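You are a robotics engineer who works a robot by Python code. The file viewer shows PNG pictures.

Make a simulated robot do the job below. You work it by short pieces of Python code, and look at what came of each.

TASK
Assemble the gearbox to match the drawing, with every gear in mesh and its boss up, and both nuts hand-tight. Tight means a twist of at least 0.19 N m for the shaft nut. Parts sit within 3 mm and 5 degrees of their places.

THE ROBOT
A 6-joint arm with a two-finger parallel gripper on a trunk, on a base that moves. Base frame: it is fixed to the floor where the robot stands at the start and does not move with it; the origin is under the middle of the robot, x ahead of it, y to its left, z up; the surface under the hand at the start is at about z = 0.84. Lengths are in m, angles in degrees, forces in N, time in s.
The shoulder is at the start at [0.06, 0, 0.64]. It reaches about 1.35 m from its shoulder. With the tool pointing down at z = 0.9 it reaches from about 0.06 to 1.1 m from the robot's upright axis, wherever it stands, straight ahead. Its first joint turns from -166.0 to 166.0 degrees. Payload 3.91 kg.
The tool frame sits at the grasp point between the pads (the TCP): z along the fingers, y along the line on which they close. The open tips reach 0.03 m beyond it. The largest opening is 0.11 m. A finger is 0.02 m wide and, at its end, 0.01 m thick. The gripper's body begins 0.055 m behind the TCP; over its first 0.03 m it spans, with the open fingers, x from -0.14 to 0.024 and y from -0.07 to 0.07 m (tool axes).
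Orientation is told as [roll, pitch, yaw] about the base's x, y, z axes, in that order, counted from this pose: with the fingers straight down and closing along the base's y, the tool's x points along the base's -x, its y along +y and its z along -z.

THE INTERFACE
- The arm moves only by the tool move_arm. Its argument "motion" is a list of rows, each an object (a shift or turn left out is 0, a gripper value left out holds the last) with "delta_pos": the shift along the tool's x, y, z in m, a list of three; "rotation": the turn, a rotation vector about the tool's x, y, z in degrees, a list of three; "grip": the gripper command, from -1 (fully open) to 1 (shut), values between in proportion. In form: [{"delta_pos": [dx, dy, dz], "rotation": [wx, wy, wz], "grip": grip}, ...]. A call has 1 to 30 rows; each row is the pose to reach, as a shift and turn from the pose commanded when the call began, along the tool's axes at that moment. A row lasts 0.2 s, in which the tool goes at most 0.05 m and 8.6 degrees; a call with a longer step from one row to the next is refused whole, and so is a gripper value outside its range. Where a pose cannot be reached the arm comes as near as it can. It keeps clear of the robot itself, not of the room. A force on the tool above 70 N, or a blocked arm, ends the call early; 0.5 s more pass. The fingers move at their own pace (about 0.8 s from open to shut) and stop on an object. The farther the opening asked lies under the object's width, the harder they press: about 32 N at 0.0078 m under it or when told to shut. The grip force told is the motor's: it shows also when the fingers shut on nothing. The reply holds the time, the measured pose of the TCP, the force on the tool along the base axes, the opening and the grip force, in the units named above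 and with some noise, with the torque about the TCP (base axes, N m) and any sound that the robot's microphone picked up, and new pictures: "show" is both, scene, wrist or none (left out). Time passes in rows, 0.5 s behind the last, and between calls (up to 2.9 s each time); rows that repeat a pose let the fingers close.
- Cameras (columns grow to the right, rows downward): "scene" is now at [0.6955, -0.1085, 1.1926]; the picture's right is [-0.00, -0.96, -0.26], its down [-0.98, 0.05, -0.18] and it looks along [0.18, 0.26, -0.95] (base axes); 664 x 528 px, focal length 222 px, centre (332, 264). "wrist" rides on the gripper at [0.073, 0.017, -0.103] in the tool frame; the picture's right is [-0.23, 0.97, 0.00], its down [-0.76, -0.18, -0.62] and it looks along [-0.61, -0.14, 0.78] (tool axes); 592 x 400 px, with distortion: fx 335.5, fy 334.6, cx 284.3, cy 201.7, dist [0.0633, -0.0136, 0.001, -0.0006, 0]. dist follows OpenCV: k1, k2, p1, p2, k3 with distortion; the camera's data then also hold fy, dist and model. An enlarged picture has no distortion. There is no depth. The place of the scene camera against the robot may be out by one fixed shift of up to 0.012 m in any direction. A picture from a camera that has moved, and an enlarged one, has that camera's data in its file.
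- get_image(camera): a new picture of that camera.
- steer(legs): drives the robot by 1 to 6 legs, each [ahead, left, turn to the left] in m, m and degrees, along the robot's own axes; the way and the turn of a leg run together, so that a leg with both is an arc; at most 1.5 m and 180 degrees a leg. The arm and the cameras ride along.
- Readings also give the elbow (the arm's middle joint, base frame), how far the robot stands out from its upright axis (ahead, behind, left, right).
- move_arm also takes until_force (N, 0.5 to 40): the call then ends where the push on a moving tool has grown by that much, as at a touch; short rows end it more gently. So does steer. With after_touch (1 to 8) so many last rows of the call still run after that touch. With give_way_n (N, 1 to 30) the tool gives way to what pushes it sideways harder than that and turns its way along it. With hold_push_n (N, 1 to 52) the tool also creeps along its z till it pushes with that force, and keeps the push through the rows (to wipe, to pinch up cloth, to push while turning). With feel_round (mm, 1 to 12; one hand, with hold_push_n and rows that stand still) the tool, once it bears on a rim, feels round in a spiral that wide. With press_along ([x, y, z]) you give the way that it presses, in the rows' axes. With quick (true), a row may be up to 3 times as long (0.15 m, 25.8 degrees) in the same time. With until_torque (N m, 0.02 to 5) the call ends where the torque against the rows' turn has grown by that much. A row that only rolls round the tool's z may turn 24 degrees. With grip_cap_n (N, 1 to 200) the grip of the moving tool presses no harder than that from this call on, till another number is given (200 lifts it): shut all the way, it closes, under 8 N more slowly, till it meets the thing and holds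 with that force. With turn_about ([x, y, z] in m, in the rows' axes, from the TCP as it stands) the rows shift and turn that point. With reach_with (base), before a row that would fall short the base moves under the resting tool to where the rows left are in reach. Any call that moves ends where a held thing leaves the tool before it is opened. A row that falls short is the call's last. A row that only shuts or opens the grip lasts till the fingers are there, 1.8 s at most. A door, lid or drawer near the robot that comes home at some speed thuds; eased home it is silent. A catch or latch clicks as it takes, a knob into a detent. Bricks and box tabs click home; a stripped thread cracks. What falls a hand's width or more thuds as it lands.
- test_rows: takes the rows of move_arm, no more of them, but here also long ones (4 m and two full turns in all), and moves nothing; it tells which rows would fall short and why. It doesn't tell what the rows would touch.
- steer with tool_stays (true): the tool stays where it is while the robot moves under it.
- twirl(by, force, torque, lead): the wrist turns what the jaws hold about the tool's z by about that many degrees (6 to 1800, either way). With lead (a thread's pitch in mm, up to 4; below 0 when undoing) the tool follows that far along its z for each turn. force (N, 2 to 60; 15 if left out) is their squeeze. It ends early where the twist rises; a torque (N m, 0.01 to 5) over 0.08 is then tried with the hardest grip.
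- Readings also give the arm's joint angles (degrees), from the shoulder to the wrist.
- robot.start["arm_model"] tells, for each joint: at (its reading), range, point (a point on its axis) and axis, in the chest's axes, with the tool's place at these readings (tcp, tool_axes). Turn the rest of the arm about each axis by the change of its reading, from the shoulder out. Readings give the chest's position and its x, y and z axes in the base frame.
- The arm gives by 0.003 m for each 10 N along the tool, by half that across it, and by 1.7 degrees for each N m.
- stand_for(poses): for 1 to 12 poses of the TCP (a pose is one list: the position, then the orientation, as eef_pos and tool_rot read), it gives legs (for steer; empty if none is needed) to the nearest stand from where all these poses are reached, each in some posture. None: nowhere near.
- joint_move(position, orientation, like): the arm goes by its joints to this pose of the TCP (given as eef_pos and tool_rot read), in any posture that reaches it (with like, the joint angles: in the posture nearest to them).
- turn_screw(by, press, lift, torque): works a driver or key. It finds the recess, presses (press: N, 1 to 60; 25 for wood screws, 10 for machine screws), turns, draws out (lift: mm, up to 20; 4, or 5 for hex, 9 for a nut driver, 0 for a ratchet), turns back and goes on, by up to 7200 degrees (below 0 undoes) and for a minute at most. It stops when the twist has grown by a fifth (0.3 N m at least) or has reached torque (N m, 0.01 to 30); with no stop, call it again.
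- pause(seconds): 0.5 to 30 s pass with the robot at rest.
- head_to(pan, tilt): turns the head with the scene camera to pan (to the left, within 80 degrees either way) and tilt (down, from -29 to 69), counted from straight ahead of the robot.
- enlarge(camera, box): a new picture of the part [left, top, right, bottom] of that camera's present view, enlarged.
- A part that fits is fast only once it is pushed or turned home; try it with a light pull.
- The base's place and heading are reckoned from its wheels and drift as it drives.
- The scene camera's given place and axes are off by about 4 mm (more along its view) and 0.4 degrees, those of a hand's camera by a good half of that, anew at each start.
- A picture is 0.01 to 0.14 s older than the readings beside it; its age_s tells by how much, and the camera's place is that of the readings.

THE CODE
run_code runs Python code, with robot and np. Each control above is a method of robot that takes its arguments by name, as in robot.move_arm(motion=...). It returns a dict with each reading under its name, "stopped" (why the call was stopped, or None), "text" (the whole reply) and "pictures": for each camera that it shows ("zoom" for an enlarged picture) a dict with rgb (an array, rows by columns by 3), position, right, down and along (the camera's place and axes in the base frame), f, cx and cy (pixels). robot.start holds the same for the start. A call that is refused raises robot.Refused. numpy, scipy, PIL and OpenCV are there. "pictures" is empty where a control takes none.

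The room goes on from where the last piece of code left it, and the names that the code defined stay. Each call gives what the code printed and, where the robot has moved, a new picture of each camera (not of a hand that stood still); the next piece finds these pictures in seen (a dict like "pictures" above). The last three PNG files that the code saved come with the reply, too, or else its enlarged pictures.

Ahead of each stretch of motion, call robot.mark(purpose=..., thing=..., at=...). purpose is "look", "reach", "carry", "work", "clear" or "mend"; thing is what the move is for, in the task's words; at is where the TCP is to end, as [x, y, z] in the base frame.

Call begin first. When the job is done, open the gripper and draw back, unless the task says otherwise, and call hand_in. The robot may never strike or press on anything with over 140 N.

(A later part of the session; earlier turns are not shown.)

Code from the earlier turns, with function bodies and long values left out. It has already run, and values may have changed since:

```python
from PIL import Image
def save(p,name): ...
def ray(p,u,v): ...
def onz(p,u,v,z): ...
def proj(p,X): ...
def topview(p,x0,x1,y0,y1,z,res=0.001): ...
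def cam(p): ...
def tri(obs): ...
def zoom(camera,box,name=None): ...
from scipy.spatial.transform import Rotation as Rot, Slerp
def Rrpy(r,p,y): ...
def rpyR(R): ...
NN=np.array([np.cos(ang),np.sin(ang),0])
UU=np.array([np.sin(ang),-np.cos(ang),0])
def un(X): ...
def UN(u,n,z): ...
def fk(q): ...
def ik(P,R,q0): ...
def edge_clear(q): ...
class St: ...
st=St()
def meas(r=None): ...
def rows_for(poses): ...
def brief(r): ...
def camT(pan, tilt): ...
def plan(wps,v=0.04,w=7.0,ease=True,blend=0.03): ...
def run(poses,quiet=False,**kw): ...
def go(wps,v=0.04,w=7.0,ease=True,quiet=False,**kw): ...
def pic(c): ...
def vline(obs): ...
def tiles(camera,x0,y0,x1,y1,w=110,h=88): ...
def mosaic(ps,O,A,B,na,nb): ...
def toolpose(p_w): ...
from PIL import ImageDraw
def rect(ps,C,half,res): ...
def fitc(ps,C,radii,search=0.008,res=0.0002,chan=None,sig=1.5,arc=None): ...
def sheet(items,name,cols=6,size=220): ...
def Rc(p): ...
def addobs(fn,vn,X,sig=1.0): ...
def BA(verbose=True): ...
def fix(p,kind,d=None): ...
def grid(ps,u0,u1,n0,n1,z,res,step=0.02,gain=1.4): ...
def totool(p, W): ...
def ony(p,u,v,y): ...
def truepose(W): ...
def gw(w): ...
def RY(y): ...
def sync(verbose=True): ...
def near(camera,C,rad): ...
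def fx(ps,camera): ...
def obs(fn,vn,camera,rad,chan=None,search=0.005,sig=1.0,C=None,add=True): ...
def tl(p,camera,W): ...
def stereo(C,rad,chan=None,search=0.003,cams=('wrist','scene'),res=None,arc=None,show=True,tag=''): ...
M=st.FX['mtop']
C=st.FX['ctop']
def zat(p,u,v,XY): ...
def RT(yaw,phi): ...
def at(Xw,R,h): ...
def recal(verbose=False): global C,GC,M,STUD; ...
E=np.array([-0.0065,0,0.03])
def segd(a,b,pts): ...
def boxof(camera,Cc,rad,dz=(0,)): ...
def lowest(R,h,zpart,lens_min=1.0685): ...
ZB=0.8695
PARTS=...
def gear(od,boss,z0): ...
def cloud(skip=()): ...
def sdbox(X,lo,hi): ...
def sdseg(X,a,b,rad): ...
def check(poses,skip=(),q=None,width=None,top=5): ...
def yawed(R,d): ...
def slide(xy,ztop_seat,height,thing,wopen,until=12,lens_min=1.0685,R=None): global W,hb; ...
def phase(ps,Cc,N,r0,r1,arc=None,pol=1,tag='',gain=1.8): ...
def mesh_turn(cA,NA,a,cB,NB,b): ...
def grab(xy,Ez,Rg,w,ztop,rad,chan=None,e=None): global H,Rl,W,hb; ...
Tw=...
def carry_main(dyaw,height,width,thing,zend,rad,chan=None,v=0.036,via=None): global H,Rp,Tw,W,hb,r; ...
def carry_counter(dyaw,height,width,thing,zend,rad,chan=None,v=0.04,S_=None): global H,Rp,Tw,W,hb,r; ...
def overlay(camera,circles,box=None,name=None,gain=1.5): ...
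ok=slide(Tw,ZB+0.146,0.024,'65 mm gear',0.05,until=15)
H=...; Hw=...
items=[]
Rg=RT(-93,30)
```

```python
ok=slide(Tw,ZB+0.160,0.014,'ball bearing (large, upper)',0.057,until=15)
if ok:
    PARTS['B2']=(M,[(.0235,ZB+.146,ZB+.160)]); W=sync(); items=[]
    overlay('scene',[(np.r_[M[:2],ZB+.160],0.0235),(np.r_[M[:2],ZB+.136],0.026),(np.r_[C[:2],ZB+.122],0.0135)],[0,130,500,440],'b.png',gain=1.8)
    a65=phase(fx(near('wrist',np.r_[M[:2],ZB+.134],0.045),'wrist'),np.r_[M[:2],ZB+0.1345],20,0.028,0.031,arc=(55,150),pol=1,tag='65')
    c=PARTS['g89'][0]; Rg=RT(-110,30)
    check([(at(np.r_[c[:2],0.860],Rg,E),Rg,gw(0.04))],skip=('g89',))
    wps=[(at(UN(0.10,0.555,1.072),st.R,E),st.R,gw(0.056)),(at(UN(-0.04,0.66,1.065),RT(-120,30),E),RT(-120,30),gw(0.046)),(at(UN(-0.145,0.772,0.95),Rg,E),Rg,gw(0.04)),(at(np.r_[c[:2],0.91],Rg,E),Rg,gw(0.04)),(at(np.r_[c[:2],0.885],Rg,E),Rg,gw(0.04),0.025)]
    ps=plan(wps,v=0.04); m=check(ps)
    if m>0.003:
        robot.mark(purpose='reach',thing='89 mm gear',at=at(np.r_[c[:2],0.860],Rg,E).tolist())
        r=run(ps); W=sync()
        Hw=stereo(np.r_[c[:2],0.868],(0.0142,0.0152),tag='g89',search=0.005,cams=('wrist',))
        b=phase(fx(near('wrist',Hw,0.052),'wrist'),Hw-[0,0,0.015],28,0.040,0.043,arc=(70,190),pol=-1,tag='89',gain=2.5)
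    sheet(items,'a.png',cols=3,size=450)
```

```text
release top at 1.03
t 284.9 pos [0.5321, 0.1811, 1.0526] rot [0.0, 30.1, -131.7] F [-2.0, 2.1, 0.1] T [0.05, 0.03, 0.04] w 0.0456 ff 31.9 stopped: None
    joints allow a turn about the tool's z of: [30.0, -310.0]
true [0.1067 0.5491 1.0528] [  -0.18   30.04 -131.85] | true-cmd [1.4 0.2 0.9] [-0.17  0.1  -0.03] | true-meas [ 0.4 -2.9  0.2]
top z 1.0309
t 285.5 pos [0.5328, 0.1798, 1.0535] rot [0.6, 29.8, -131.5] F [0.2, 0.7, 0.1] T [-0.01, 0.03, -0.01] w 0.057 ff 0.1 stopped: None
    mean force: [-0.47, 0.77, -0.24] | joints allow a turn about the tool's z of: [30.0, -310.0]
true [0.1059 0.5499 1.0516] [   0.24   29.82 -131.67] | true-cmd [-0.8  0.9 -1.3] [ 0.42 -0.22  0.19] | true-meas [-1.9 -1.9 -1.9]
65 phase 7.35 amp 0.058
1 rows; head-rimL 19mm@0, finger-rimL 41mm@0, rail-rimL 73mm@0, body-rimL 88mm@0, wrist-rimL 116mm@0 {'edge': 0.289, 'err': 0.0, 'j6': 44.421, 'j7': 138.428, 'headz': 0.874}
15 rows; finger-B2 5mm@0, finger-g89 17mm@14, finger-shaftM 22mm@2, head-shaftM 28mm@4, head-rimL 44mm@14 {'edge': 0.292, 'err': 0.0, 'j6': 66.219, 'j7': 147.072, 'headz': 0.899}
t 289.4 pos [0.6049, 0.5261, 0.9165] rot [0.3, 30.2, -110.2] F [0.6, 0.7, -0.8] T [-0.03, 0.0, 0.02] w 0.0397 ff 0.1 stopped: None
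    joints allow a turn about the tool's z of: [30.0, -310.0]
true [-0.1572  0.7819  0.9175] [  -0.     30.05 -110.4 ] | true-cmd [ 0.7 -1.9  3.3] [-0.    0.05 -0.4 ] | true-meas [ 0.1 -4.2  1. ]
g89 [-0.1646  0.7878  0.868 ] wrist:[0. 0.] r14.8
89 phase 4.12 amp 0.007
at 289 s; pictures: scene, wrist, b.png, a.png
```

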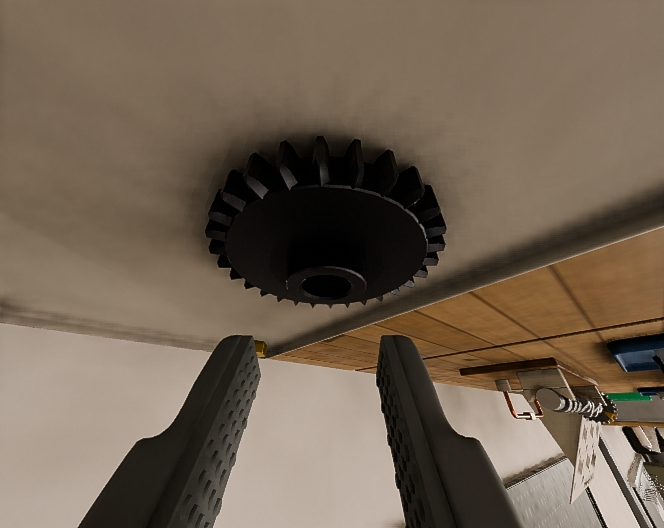

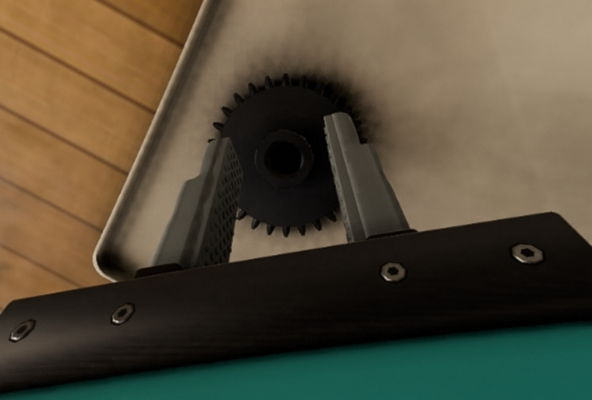

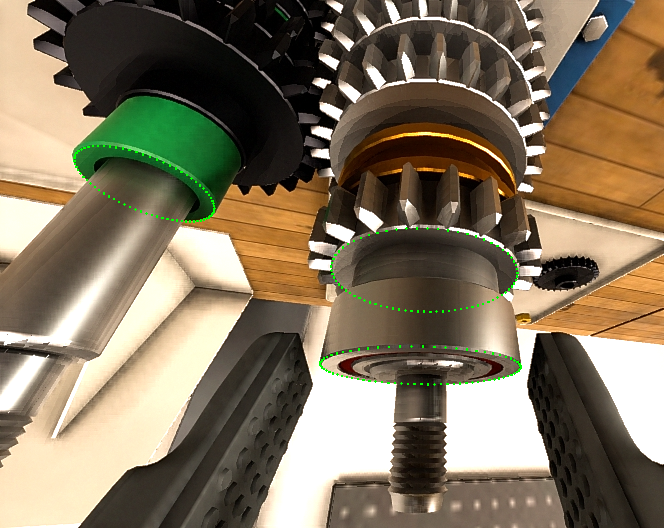

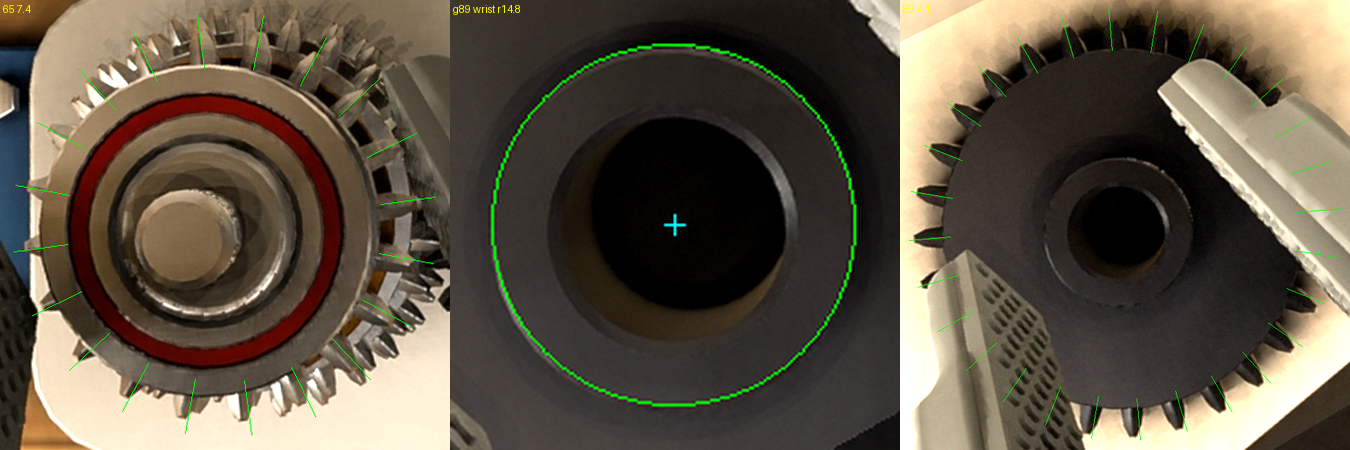

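```python
items=[]; a65=6.7
pw=fx(near('wrist',Hw,0.052),'wrist')
b1=phase(pw,Hw-[0,0,0.015],28,0.040,0.043,arc=(262,342),pol=-1,tag='89',gain=2.5); b2=phase(pw,Hw-[0,0,0.015],28,0.040,0.043,arc=(135,190),pol=-1,tag='89',gain=2.5)
dy=mesh_turn(M,20,a65,C,28,(b1+b2)/2); print('turn',dy); items=items[:1]
if abs(b1-b2)<3 and grab(Hw,0.8608,Rg,0.04,0.868,(0.0142,0.0152)):
    del PARTS['g89']
    if carry_counter(dy,0.024,0.03,'89 mm gear',ZB+0.146,(0.0142,0.0152),v=0.036):
        items.append(('side',overlay('scene',[(H,0.015),(H-[0,0,.01],0.038),(H-[0,0,.024],0.0445)],boxof('scene',H,0.048,(0,-0.03)),gain=2.5)))
        b=phase(fx(near('wrist',H,0.052),'wrist'),H-[0,0,0.015],28,0.040,0.043,arc=(75,135),pol=-1,tag='89',gain=2.5); print('turn left',mesh_turn(M,20,a65,C,28,b))
sheet(items,'a.png',cols=3,size=400)
```

```text
89 phase 2.63 amp 0.253
89 phase 3.25 amp 0.17
turn -0.5014459006621357
t 291.6 pos [0.6025, 0.5261, 0.8897] rot [0.2, 30.2, -109.8] F [0.6, 0.8, -0.3] T [-0.01, 0.15, 0.08] w 0.0294 ff 31.5 stopped: None
    mean force: [-0.35, -0.13, -0.2] | joints allow a turn about the tool's z of: [30.0, -310.0]
true [-0.1594  0.7839  0.8889] [ 1.0000e-02  2.9960e+01 -1.0977e+02] | true-cmd [-0.9  3.3 -1.1] [ 0.01 -0.04  0.23] | true-meas [-0.9 -0.1 -0.8]
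E [-0.1655  0.791   0.8597]
held [-0.1648  0.7911  0.868 ] wrist:[0. 0.] r14.8
in hand [-2.7  0.6 22.6]
18 rows; head-rimL 25mm@0, finger-shaftC 27mm@17, finger-shaftM 35mm@14, head-shaftM 40mm@7, finger-rimL 45mm@0 {'edge': 0.29, 'err': 0.0, 'j6': 79.897, 'j7': 139.595, 'headz': 0.88}
t 296.2 pos [0.5702, 0.1157, 1.1099] rot [0.1, 30.1, -110.3] F [-0.1, -0.5, -5.8] T [-0.02, -0.01, -0.03] w 0.0294 ff 31.7 stopped: None
    joints allow a turn about the tool's z of: [60.0, -280.0]
true [0.1824 0.551  1.1097] [-8.0000e-02  2.9960e+01 -1.1035e+02] | true-cmd [ 2.1 -1.5 -1.2] [-0.09 -0.   -0.07] | true-meas [ 0.4 -1.6 -0.2]
held [0.1771 0.5582 1.0888] wrist:[0. 0.] r14.8
in hand [-2.8  0.6 22.5] shift [-0.1  0.  -0.1]
top [0.1758 0.5591 1.054 ] wrist:[0. 0.] r4.6
89 phase 2.43 amp 0.144
turn left 0.012274338049042146
at 296 s; pictures: scene, wrist, a.png
```

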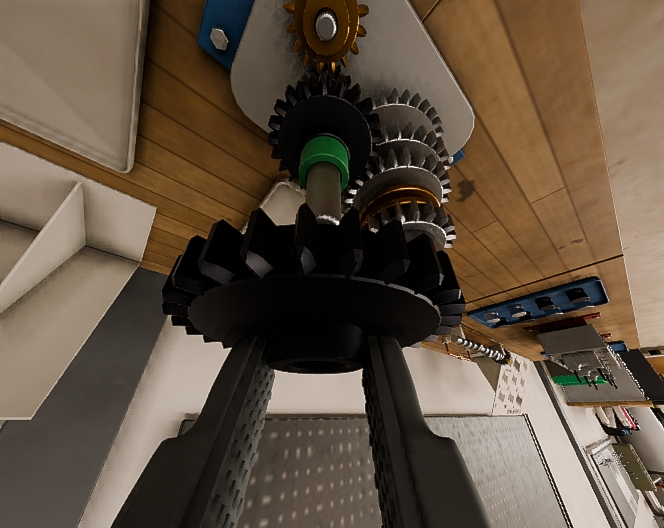

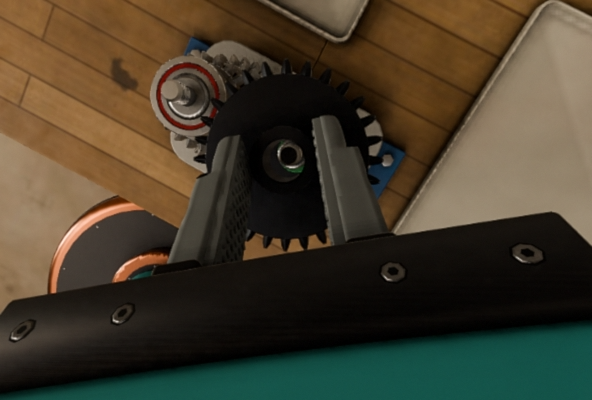

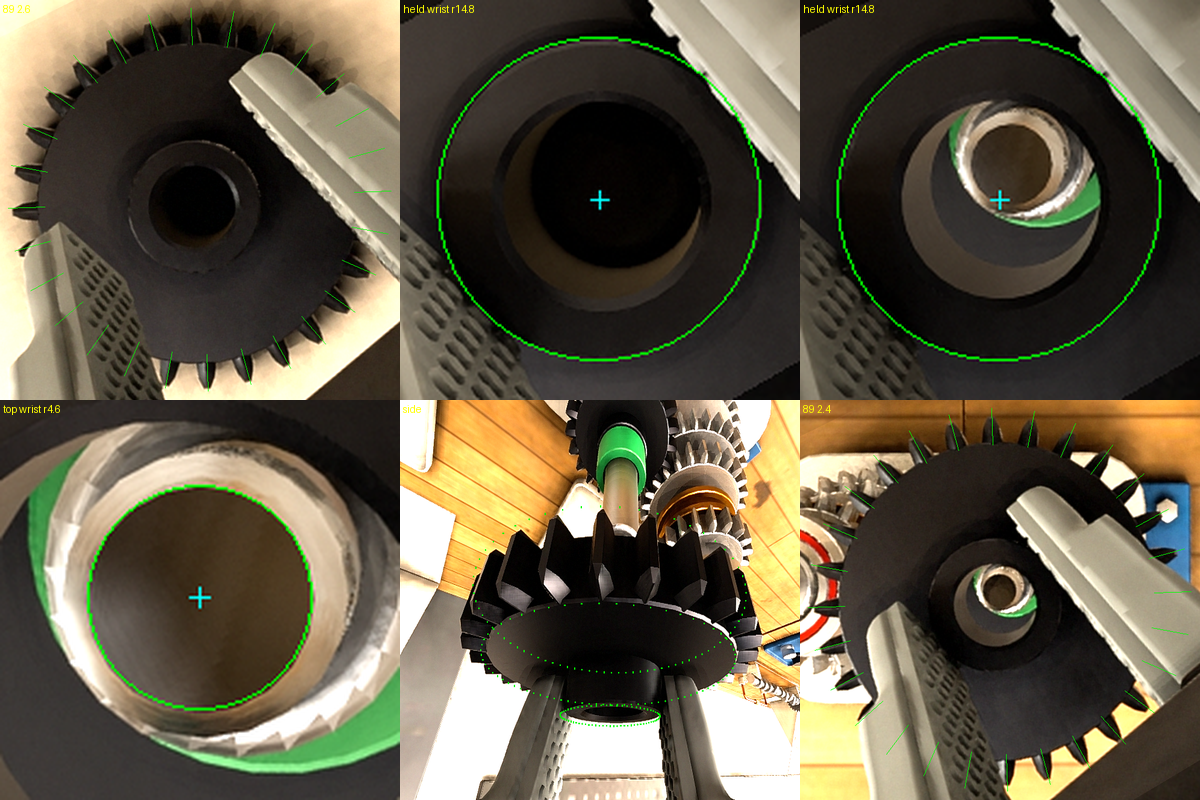

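```python
ok=slide(Tw,ZB+0.146,0.024,'89 mm gear',0.04,until=15)
if ok:
    PARTS['g89']=(C,gear(.089,.03,ZB+.122)); W=sync(); items=[]
    overlay('scene',[(np.r_[M[:2],ZB+.160],0.0235),(np.r_[M[:2],ZB+.136],0.026),(np.r_[C[:2],ZB+.146],0.015),(np.r_[C[:2],ZB+.136],0.038)],[150,150,600,440],'b.png',gain=2.2)
    save(zoom('wrist',boxof('wrist',np.r_[(0.6*M+0.4*C)[:2],ZB+.136],0.04)),'c.png')
    c=PARTS['SB2'][0]; Rg=RT(-128,30)
    check([(at(np.r_[c[:2],0.849],Rg,E),Rg,gw(0.046))],skip=('SB2',))
    wps=[(at(UN(0.177,0.557,1.075),st.R,E),st.R,gw(0.04)),(at(UN(0.08,0.75,1.07),RT(-120,30),E),RT(-120,30),gw(0.044)),(at(UN(-0.005,0.94,0.96),Rg,E),Rg,gw(0.046)),(at(np.r_[c[:2],0.905],Rg,E),Rg,gw(0.046)),(at(np.r_[c[:2],0.876],Rg,E),Rg,gw(0.046),0.025)]
    ps=plan(wps,v=0.042); m=check(ps)
    if m>0.003:
        robot.mark(purpose='reach',thing='ball bearing (small, upper)',at=at(np.r_[c[:2],0.849],Rg,E).tolist())
        r=run(ps); W=sync()
        Hw=stereo(np.r_[c[:2],0.8575],(0.011,0.0155),'red',tag='SB2',search=0.005,cams=('wrist',))
        H=stereo(Hw,(0.011,0.0155),'red',tag='SB2',search=0.003)
        sheet(items,'a.png',cols=3,size=300)
```

```text
release top at 1.016
t 299.5 pos [0.5705, 0.1167, 1.0373] rot [0.1, 30.1, -110.3] F [0.9, 1.4, -4.5] T [-0.03, -0.03, -0.01] w 0.0294 ff 31.9 stopped: None
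    joints allow a turn about the tool's z of: [60.0, -270.0]
true [0.1812 0.5528 1.0372] [-3.0000e-02  2.9990e+01 -1.1037e+02] | true-cmd [0.2 0.8 0.3] [-0.04  0.04 -0.09] | true-meas [-0.1 -0.6 -0.1]
top z 1.0163
t 300.1 pos [0.5703, 0.117, 1.0369] rot [0.0, 30.1, -110.3] F [-0.2, -0.2, 1.4] T [0.02, 0.08, 0.04] w 0.0397 ff 0.3 stopped: None
    mean force: [0.09, 0.62, -0.91] | joints allow a turn about the tool's z of: [60.0, -270.0]
true [0.1809 0.5528 1.0369] [-1.1000e-01  2.9980e+01 -1.1041e+02] | true-cmd [-0.4  0.  -0.3] [-0.08 -0.01 -0.04] | true-meas [-0.1 -0.6  0. ]
1 rows; finger-rimL 5mm@0, head-br3 9mm@0, rail-br1 59mm@0, fore-shaftM 63mm@0, body-br1 77mm@0 {'edge': 0.211, 'err': 0.0, 'j6': 46.361, 'j7': 150.256, 'headz': 0.863}
17 rows; finger-g89 6mm@0, finger-shaftC 14mm@1, finger-SB2 18mm@16, head-shaftC 33mm@4, head-shaftM 35mm@5 {'edge': 0.214, 'err': 0.0, 'j6': 77.92, 'j7': 152.163, 'headz': 0.89}
t 304.4 pos [0.8289, 0.4895, 0.9064] rot [0.1, 30.3, -127.6] F [-0.2, -0.3, 0.2] T [-0.03, 0.0, -0.01] w 0.0448 ff 0.0 stopped: None
    joints allow a turn about the tool's z of: [20.0, -320.0]
true [-0.0147  0.96    0.9057] [ 2.0000e-02  3.0170e+01 -1.2763e+02] | true-cmd [-0.8 -1.   0.4] [0.02 0.17 0.37] | true-meas [-0.2 -2.5 -0.7]
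SB2 [-0.0185  0.9698  0.8575] wrist:[0. 0.] r13.2
SB2 [-0.0184  0.9699  0.8574] wrist:[-0.1 -0. ] r13.2 scene:[0.1 0. ] r14.2
at 304 s; pictures: scene, wrist, b.png, c.png, a.png
```

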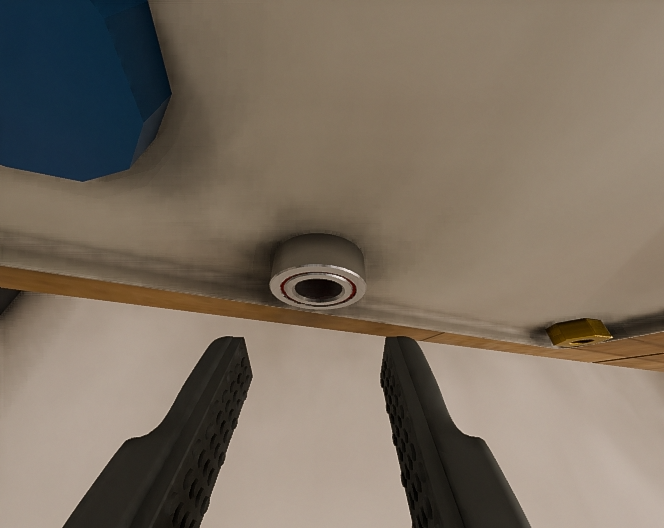

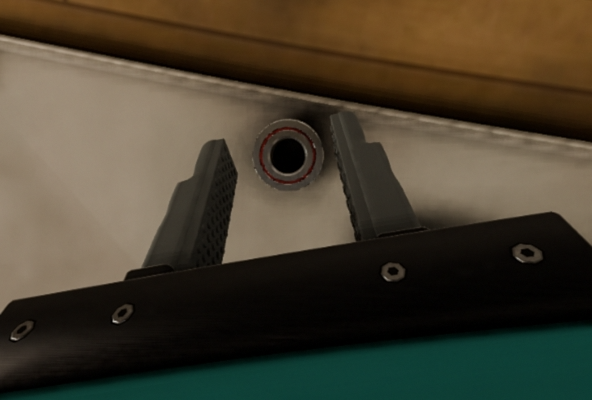

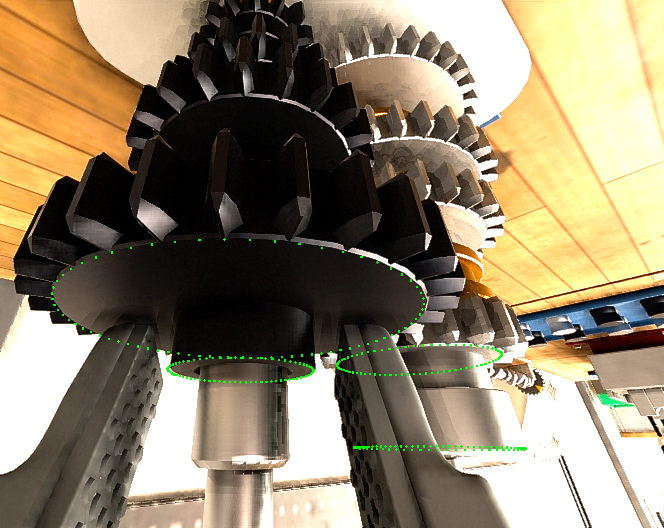

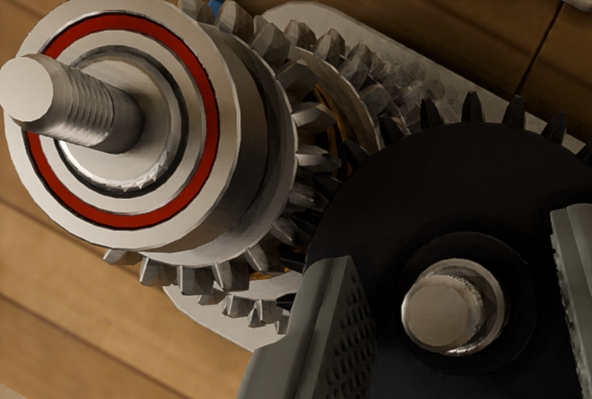

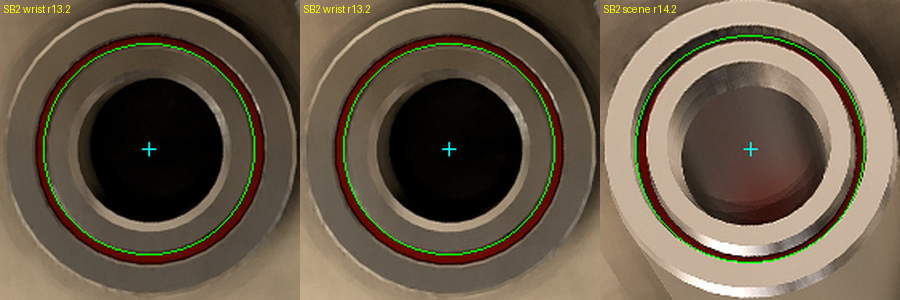

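```python
items=[]
if grab(Hw,0.8490,Rg,0.045,0.8575,(0.011,0.0155),'red'):
    del PARTS['SB2']
    if carry_counter(20,0.014,0.037,'ball bearing (small, upper)',ZB+0.160,(0.011,0.0155),'red',v=0.04):
        items.append(('side',overlay('scene',[(H,0.0185),(H-[0,0,.014],0.0185),(C,0.0047)],boxof('scene',H,0.025,(0,-0.03)),gain=1.6)))
sheet(items,'a.png',cols=4,size=350)
```

```text
t 306.6 pos [0.8298, 0.4915, 0.8805] rot [0.1, 30.1, -128.0] F [0.5, 0.3, 0.3] T [0.01, -0.01, 0.01] w 0.0361 ff 32.3 stopped: None
    mean force: [0.12, -0.03, -0.13] | joints allow a turn about the tool's z of: [20.0, -320.0]
true [-0.015   0.962   0.8793] [ 5.000e-02  3.008e+01 -1.281e+02] | true-cmd [-0.1  0.9  1. ] [ 0.05  0.08 -0.1 ] | true-meas [ 0.8 -2.3 -1.2]
E [-0.0185  0.9707  0.85  ]
held [-0.0177  0.9703  0.8575] wrist:[0. 0.] r13.2
in hand [-3.3  0.6 23.2]
17 rows; finger-rimL 11mm@0, head-br1 16mm@0, finger-shaftC 21mm@16, head-shaftC 37mm@12, head-shaftM 40mm@11 {'edge': 0.212, 'err': 0.0, 'j6': 80.044, 'j7': 151.364, 'headz': 0.871}
t 311.1 pos [0.5694, 0.1181, 1.1016] rot [0.2, 29.9, -108.3] F [-0.1, 0.2, -1.5] T [-0.01, 0.06, 0.01] w 0.0361 ff 32.1 stopped: None
    joints allow a turn about the tool's z of: [60.0, -280.0]
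true [0.1797 0.5517 1.1019] [ 4.000e-02  2.971e+01 -1.084e+02] | true-cmd [-0.6 -1.3  0.1] [-0.01 -0.37 -0.3 ] | true-meas [ 0.2 -1.4  0.3]
held [0.1745 0.5585 1.08  ] wrist:[0. 0.] r13.2
in hand [-3.4  0.6 23.2] shift [-0.  0. -0.]
top [0.174  0.5598 1.054 ] wrist:[0. 0.] r4.8
at 311 s; pictures: scene, wrist, a.png
```

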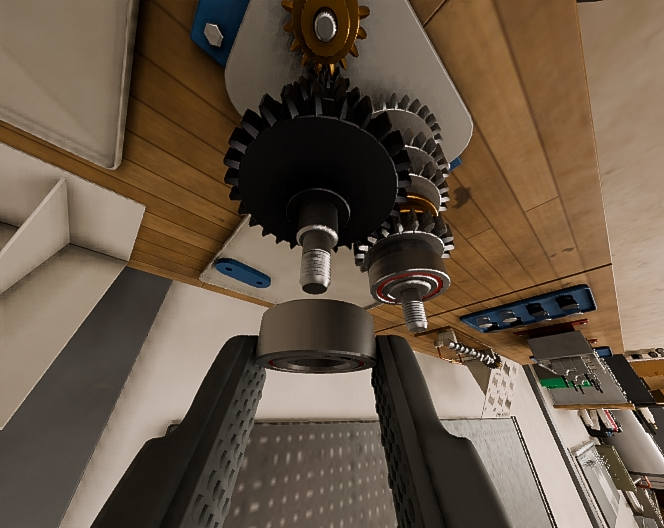

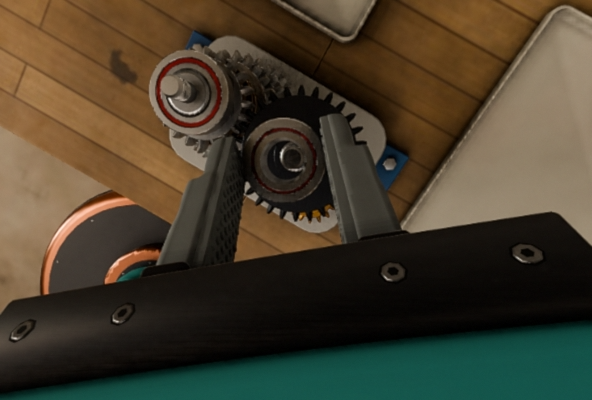

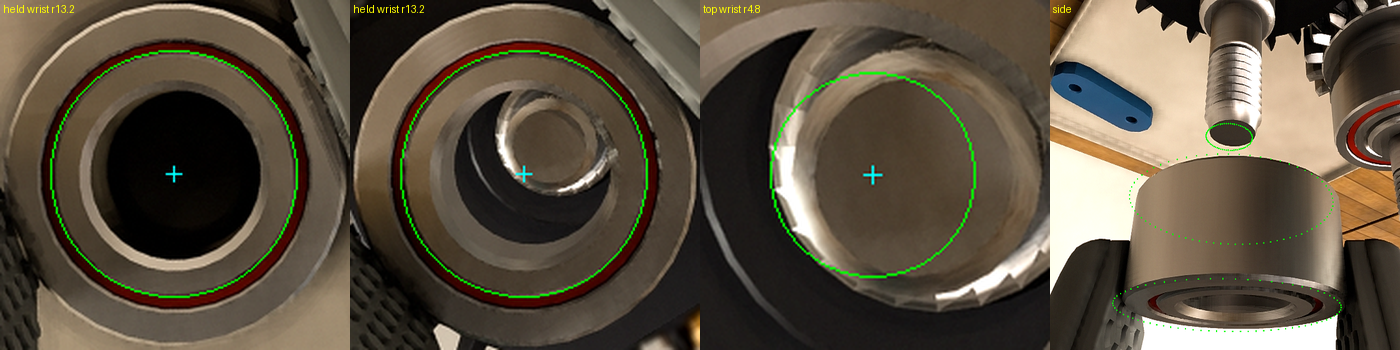

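```python
items=[]
Tw=stereo(UN(0.1761,0.5598,1.054),(0.0044,0.0049),tag='top',search=0.0008,cams=('wrist',))
ok=slide(Tw,ZB+0.160,0.014,'ball bearing (small, upper)',0.046,until=15)
if ok:
    PARTS['SB2']=(C,[(.0185,ZB+.146,ZB+.160)]); W=sync()
    overlay('scene',[(np.r_[M[:2],ZB+.160],0.0235),(np.r_[C[:2],ZB+.160],0.0185),(np.r_[C[:2],ZB+.136],0.038)],[150,150,600,440],'b.png',gain=2.0)
    BA_,BB_=UN(0.0521,0.9224,0.8555),UN(0.1232,0.9118,0.8555); c=(BA_+BB_)/2
    yb=np.degrees(np.arctan2((BB_-BA_)[1],(BB_-BA_)[0])); Rg=RY(yb); print('yaw',yb)
    EV=np.array([0,0,0.03])
    check([(at(np.r_[c[:2],0.846],Rg,EV),Rg,gw(0.058))],skip=('br1','br2','br3'))
    wps=[(at(UN(0.177,0.558,1.075),st.R,E),st.R,gw(0.047)),(at(UN(0.135,0.73,1.06),RT(-88,15),EV),RT(-88,15),gw(0.054)),(at(UN(0.092,0.895,0.95),Rg,EV),Rg,gw(0.058)),(at(np.r_[c[:2],0.90],Rg,EV),Rg,gw(0.058)),(at(np.r_[c[:2],0.875],Rg,EV),Rg,gw(0.058),0.025)]
    ps=plan(wps,v=0.042); m=check(ps)
    if m>0.003:
        robot.mark(purpose='reach',thing='bridge plate',at=at(np.r_[c[:2],0.846],Rg,EV).tolist())
        r=run(ps); W=sync()
        BA_=stereo(BA_,(0.007,0.008),tag='holeL',search=0.004); BB_=stereo(BB_,(0.007,0.008),tag='holeR',search=0.004)
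        items.append(('br',grid(fx(near('wrist',c,0.07),'wrist'),0.015,0.16,0.85,0.995,0.8555,0.0003,step=0.01,gain=2)))
    sheet(items,'a.png',cols=3,size=450)
```

```text
top [0.1758 0.5597 1.054 ] wrist:[0. 0.] r4.7
release top at 1.03
t 313.5 pos [0.5708, 0.118, 1.0527] rot [0.1, 30.2, -107.7] F [-1.5, -2.0, 0.5] T [-0.05, 0.01, 0.01] w 0.0361 ff 31.8 stopped: None
    joints allow a turn about the tool's z of: [60.0, -270.0]
true [0.1812 0.5528 1.0519] [-8.0000e-02  3.0230e+01 -1.0794e+02] | true-cmd [0.1 0.  0.1] [-0.13  0.16  0.16] | true-meas [ 0.9 -1.5 -0.8]
top z 1.0301
t 314.0 pos [0.571, 0.1184, 1.0533] rot [0.0, 30.2, -107.9] F [0.5, 0.3, 0.0] T [0.01, 0.02, -0.01] w 0.0459 ff 0.1 stopped: None
    mean force: [-0.46, -0.69, -0.11] | joints allow a turn about the tool's z of: [60.0, -270.0]
true [0.1798 0.5542 1.0523] [ 1.0000e-02  3.0100e+01 -1.0786e+02] | true-cmd [-1.5  1.4  0.4] [ 0.09 -0.14  0.08] | true-meas [-0.3 -0.5 -1. ]
yaw -68.77953126305434
1 rows; finger-rimL 39mm@0, fore-shaftM 44mm@0, head-panel 51mm@0, rail-rimL 77mm@0, body-rimL 107mm@0 {'edge': 0.181, 'err': 0.0, 'j6': 78.961, 'j7': 94.631, 'headz': 0.907}
15 rows; finger-SB2 6mm@0, finger-br3 21mm@14, finger-shaftC 23mm@2, head-panel 37mm@10, head-shaftC 43mm@4 {'edge': 0.183, 'err': 0.0, 'j6': 88.15, 'j7': 107.35, 'headz': 0.936}
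t 317.9 pos [0.8405, 0.3786, 0.9058] rot [0.5, 0.2, -68.7] F [-1.0, 0.8, -0.3] T [-0.02, 0.01, 0.01] w 0.0583 ff 0.1 stopped: None
    joints allow a turn about the tool's z of: [70.0, -260.0]
true [0.0871 0.9175 0.9066] [  0.31   0.21 -68.9 ] | true-cmd [-0.5  0.4  1.6] [ 0.31  0.21 -0.12] | true-meas [-0.4 -0.2  0.8]
holeL [0.0523 0.9224 0.8554] wrist:[-0.  -0.1] r7.0 scene:[0.  0.1] r7.4
holeR [0.124  0.9118 0.8557] wrist:[0. 0.] r7.2 scene:[-0. -0.] r7.0
at 318 s; pictures: scene, wrist, b.png, a.png
```

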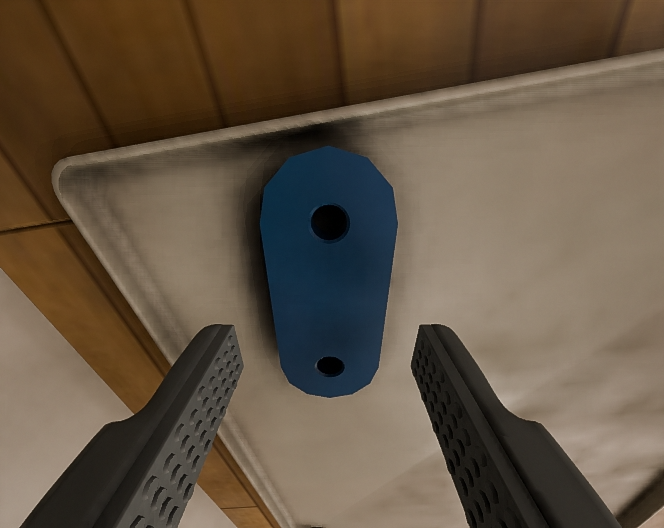

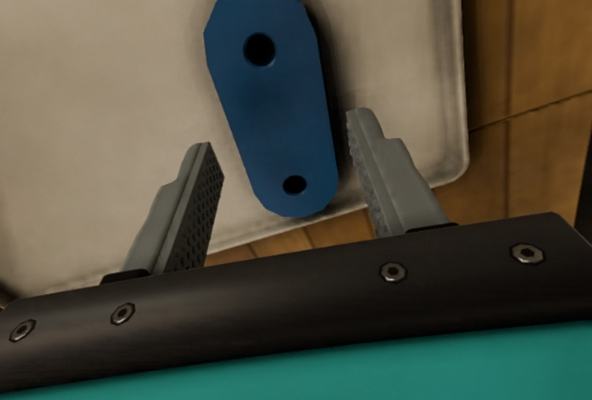

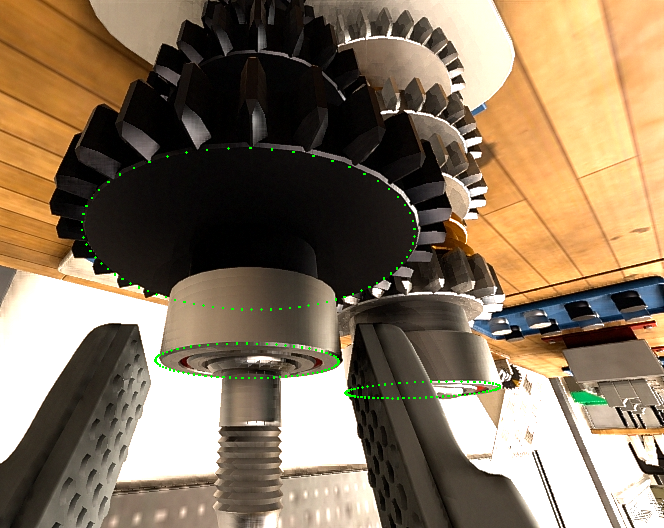

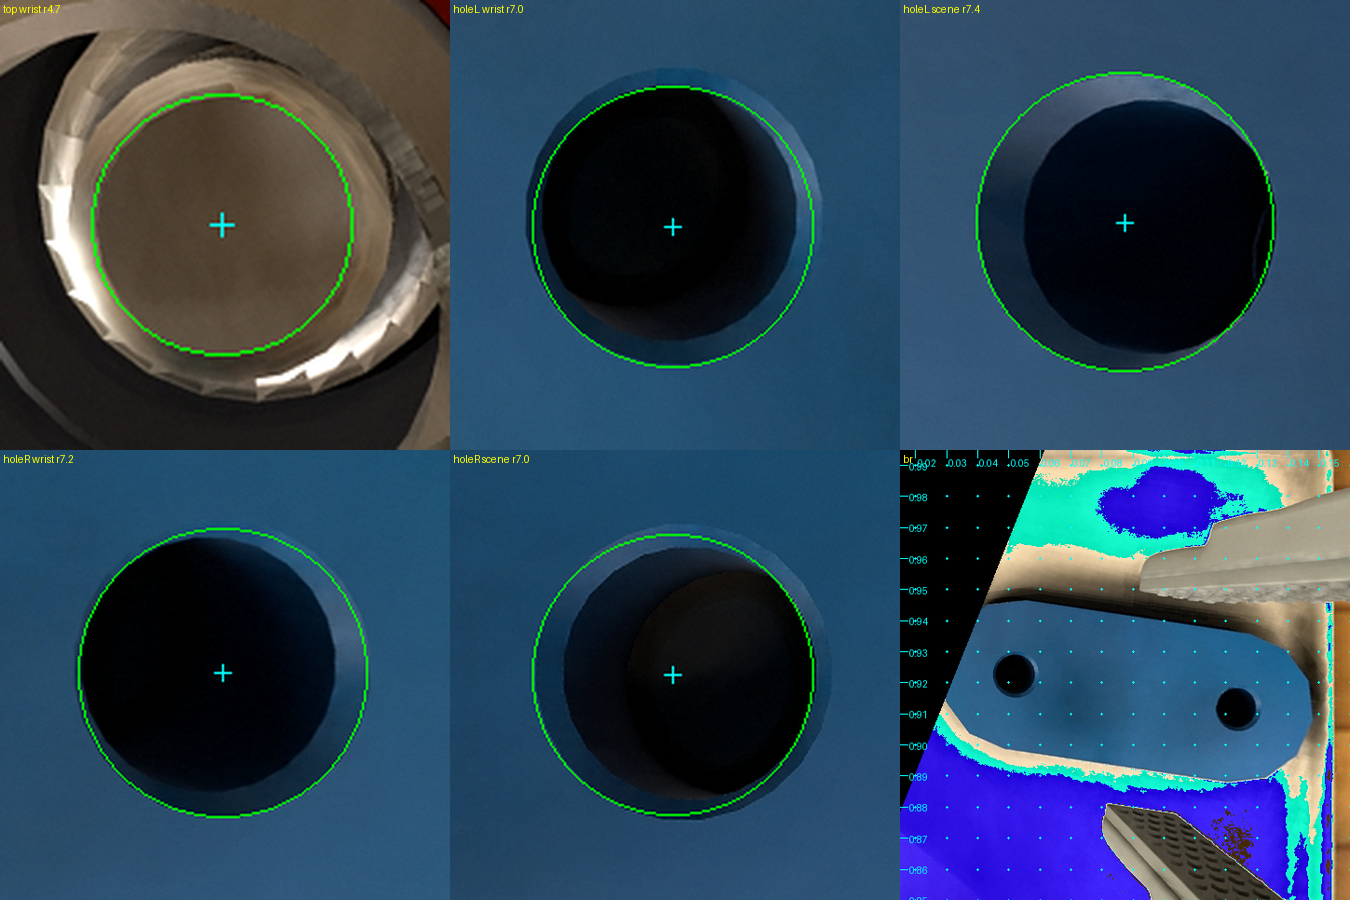

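```python
def grid(ps,u0,u1,n0,n1,z,res,step=0.02,gain=1.4):
    img=mosaic(ps,UN(u0,n1,z),UU*res,-NN*res,int((u1-u0)/res),int((n1-n0)/res)).astype(float)
    im=Image.fromarray(np.clip(img*gain,0,255).astype(np.uint8)); d=ImageDraw.Draw(im)
    for u in np.arange(np.ceil(u0/step)*step,u1,step):
        x=(u-u0)/res; d.line([x,0,x,8],fill=(0,255,255)); d.text((x+2,8),f'{u:.3f}',fill=(0,255,255))
        for n in np.arange(np.ceil(n0/step)*step,n1,step):
            y=(n1-n)/res; d.ellipse([x-1,y-1,x+1,y+1],fill=(0,255,255))
    for n in np.arange(np.ceil(n0/step)*step,n1,step):
        y=(n1-n)/res; d.line([0,y,8,y],fill=(0,255,255)); d.text((10,y-5),f'{n:.3f}',fill=(0,255,255))
    return im
items=[]; c=(BA_+BB_)/2; yb=np.degrees(np.arctan2((BB_-BA_)[1],(BB_-BA_)[0])); Rg=RY(yb)
r=go([(at(np.r_[c[:2],0.8462],Rg,EV),Rg,gw(0.058))],v=0.012,until_force=5,quiet=True)
r=run([(st.P,st.R,1)]); W=sync()
A2=stereo(BA_,(0.0072,0.0078),tag='holeL',search=0.003); B2_=stereo(BB_,(0.0072,0.0078),tag='holeR',search=0.003)
hA,hB=st.R.T@(A2-st.P),st.R.T@(B2_-st.P); print(hA*1000,hB*1000); hb=(hA+hB)/2; Rl=st.R.copy()
for k in ('br1','br2','br3'): del PARTS[k]
M2,C2=UN(0.1028,0.5593,1.0537),UN(0.1752,0.5597,1.054); mid=(M2+C2)/2
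azim=lambda d: np.degrees(np.arctan2(d[1],d[0]))
Rp=yawed(Rl,azim(C2-M2)-azim(B2_-A2))
Pp=at(np.r_[mid[:2],1.054+0.012+0.008],Rp,hb)
wps=[(st.P+[0,0,0.035],st.R,1,0.02),(at(UN(0.115,0.72,1.07),Rp,hb),Rp,1),(at(UN(0.137,0.585,1.088),Rp,hb),Rp,1),(Pp,Rp,1,0.02)]
ps=plan(wps)
if 0.044<r['width']<0.05 and check(ps,width=0.048)>0.003:
    robot.mark(purpose='carry',thing='bridge plate',at=at(np.r_[mid[:2],1.0425],Rp,hb).tolist())
    r=run(ps); W=sync()
    A2=stereo(st.P+st.R@hA,(0.0072,0.0078),tag='holeL',search=0.002); B2_=stereo(st.P+st.R@hB,(0.0072,0.0078),tag='holeR',search=0.002)
    items.append(('wL',grid(fx(near('wrist',M2,0.015),'wrist'),0.093,0.113,0.549,0.569,1.0537,0.00005,step=0.005,gain=2)))
    items.append(('sR',grid(fx(near('scene',C2,0.015),'scene'),0.165,0.185,0.55,0.57,1.054,0.00005,step=0.005,gain=2)))
sheet(items[4:],'a.png',cols=3,size=400)
```

```text
t 320.7 pos [0.8426, 0.3779, 0.8772] rot [0.2, -0.4, -68.8] F [0.2, -1.0, 0.0] T [0.03, 0.0, 0.0] w 0.0475 ff 32.0 stopped: None
    mean force: [-0.21, 0.02, 0.09] | joints allow a turn about the tool's z of: [70.0, -260.0]
true [0.0888 0.9178 0.8776] [  0.13  -0.41 -68.82] | true-cmd [0.7 0.7 1.4] [ 0.13 -0.41 -0.13] | true-meas [-0.4 -1.3  0.4]
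holeL [0.0529 0.9236 0.8559] wrist:[0.  0.1] r7.4 scene:[-0.1 -0.1] r7.4
holeR [0.1248 0.9129 0.8562] wrist:[ 0. -0.] r7.3 scene:[0. 0.] r7.3
[36.54494533  0.33426459 21.48154702] [-36.08441705   0.45759326  21.68537431]
15 rows; finger-shaftM 30mm@13, finger-shaftC 31mm@14, head-panel 42mm@4, finger-rimL 46mm@0, fore-shaftM 47mm@0 {'edge': 0.182, 'err': 0.0, 'j6': 93.077, 'j7': 94.774, 'headz': 0.916}
t 324.1 pos [0.5571, 0.1531, 1.0946] rot [0.0, 0.1, -59.9] F [0.4, 0.3, -1.9] T [-0.01, -0.01, 0.01] w 0.0475 ff 31.7 stopped: None
    joints allow a turn about the tool's z of: [90.0, -250.0]
true [0.1439 0.5583 1.0957] [ -0.07  -0.14 -59.82] | true-cmd [ 4.9 -0.7  0.2] [-0.2   0.27  0.26] | true-meas [ 0.9 -1.5  1.1]
holeL [0.1073 0.5588 1.075 ] wrist:[-0.  -0.3] r7.4 scene:[0.1 0.3] r7.3
holeR [0.179  0.5595 1.0753] wrist:[-0.  -0.3] r7.2 scene:[0.  0.3] r7.2
at 324 s; pictures: scene, wrist, a.png
```

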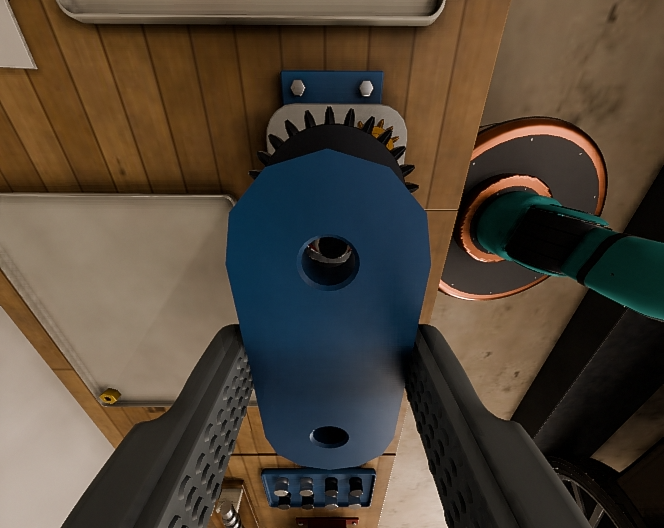

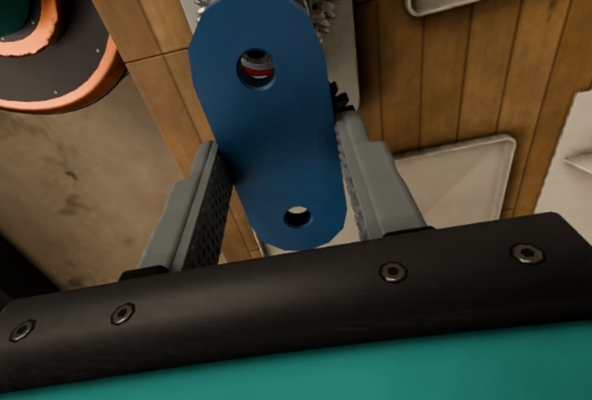

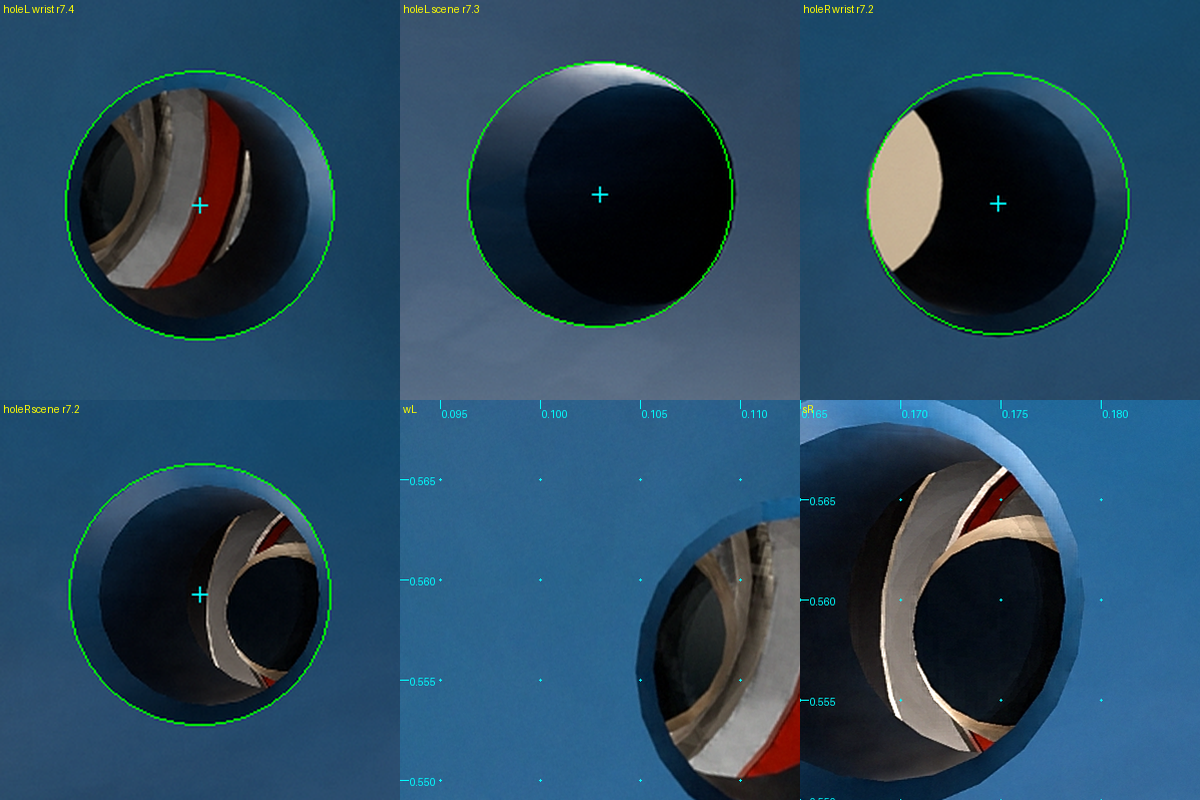

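```python
Rp=yawed(Rl,rpyR(st.R)[2]-rpyR(Rl)[2])
r=go([(st.P+UN(-0.0031,-0.00135,-0.0075),Rp,1)],v=0.005,until_force=6); W=sync(); items=[]
A2=stereo(st.P+st.R@hA,(0.0072,0.0078),tag='holeL',search=0.002); B2_=stereo(st.P+st.R@hB,(0.0072,0.0078),tag='holeR',search=0.002); items=[]
items.append(('wL',grid(fx(near('wrist',M2,0.015),'wrist'),0.093,0.113,0.549,0.569,1.055,0.00004,step=0.005,gain=2)))
items.append(('sR',grid(fx(near('scene',C2,0.015),'scene'),0.165,0.185,0.549,0.569,1.055,0.00004,step=0.005,gain=2)))
sheet(items,'a.png',cols=2,size=500)
```

```text
t 325.5 pos [0.5554, 0.1556, 1.0873] rot [0.4, -0.3, -59.9] F [-0.3, -0.5, -1.9] T [-0.03, 0.02, 0.02] w 0.0475 ff 32.2 stopped: None
    joints allow a turn about the tool's z of: [90.0, -250.0]
true [0.1403 0.5571 1.0869] [  0.19  -0.44 -59.89] | true-cmd [-0.5  0.2 -1.4] [ 0.06 -0.03 -0.06] | true-meas [ 0.3 -2.4 -0.4]
holeL [0.1038 0.5575 1.0657] wrist:[-0. -0.] r7.4 scene:[0.1 0. ] r7.2
holeR [0.1755 0.5583 1.0667] wrist:[-0.2 -0.2] r7.2 scene:[0.1 0.2] r7.4
at 325 s; pictures: scene, wrist, a.png
```

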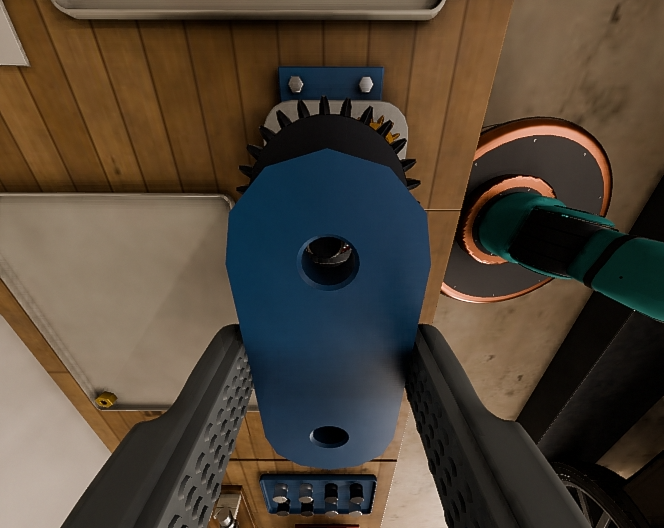

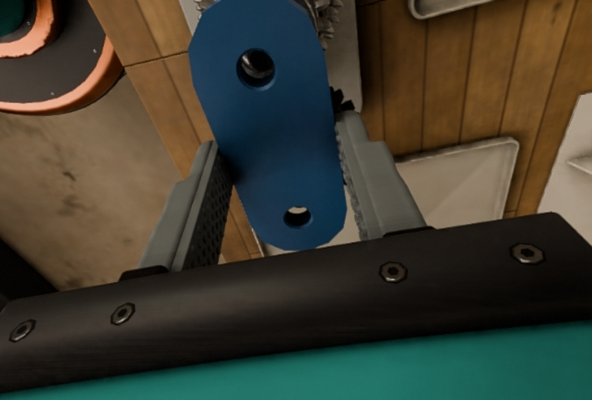

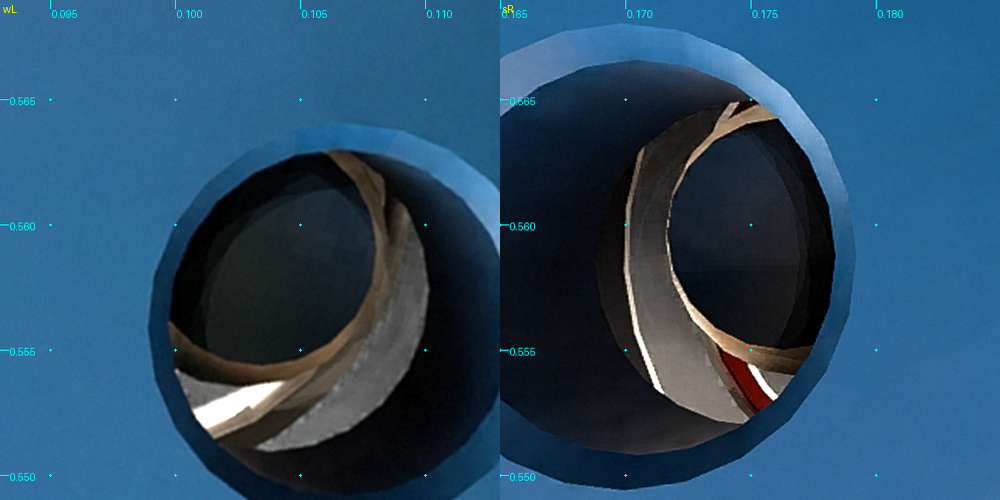

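```python
P0=st.P.copy(); zt=(A2[2]+B2_[2])/2; Rp=yawed(Rl,rpyR(st.R)[2]-rpyR(Rl)[2]); Rp=Rot.from_rotvec(0.5*Rot.from_matrix(RY(rpyR(st.R)[2])@Rp.T).as_rotvec()).as_matrix()@Rp
r=go([(P0+UN(0,0.0013,-0.001),Rp,1,0.002),(P0+UN(0,0.0013,1.0420-zt),Rp,1,0.005)],ease=False,until_force=12); W=sync()
print('bridge top',(st.P+st.R@hb)[2])
save(zoom('scene',[200,130,460,480]),'a.png')
```

```text
t 327.6 pos [0.5553, 0.1563, 1.0648] rot [0.3, -0.3, -59.9] F [1.3, -0.7, 2.8] T [-0.17, -0.13, 0.0] w 0.0475 ff 32.2 stopped: None
    joints allow a turn about the tool's z of: [90.0, -250.0]
true [0.1405 0.5576 1.0649] [  0.21  -0.37 -59.95] | true-cmd [ 0.1 -0.8  2.2] [ 0.14 -0.16 -0.07] | true-meas [ 1.1 -2.2  0.1]
bridge top 1.0432702038060402
at 328 s; pictures: scene, wrist, a.png
```

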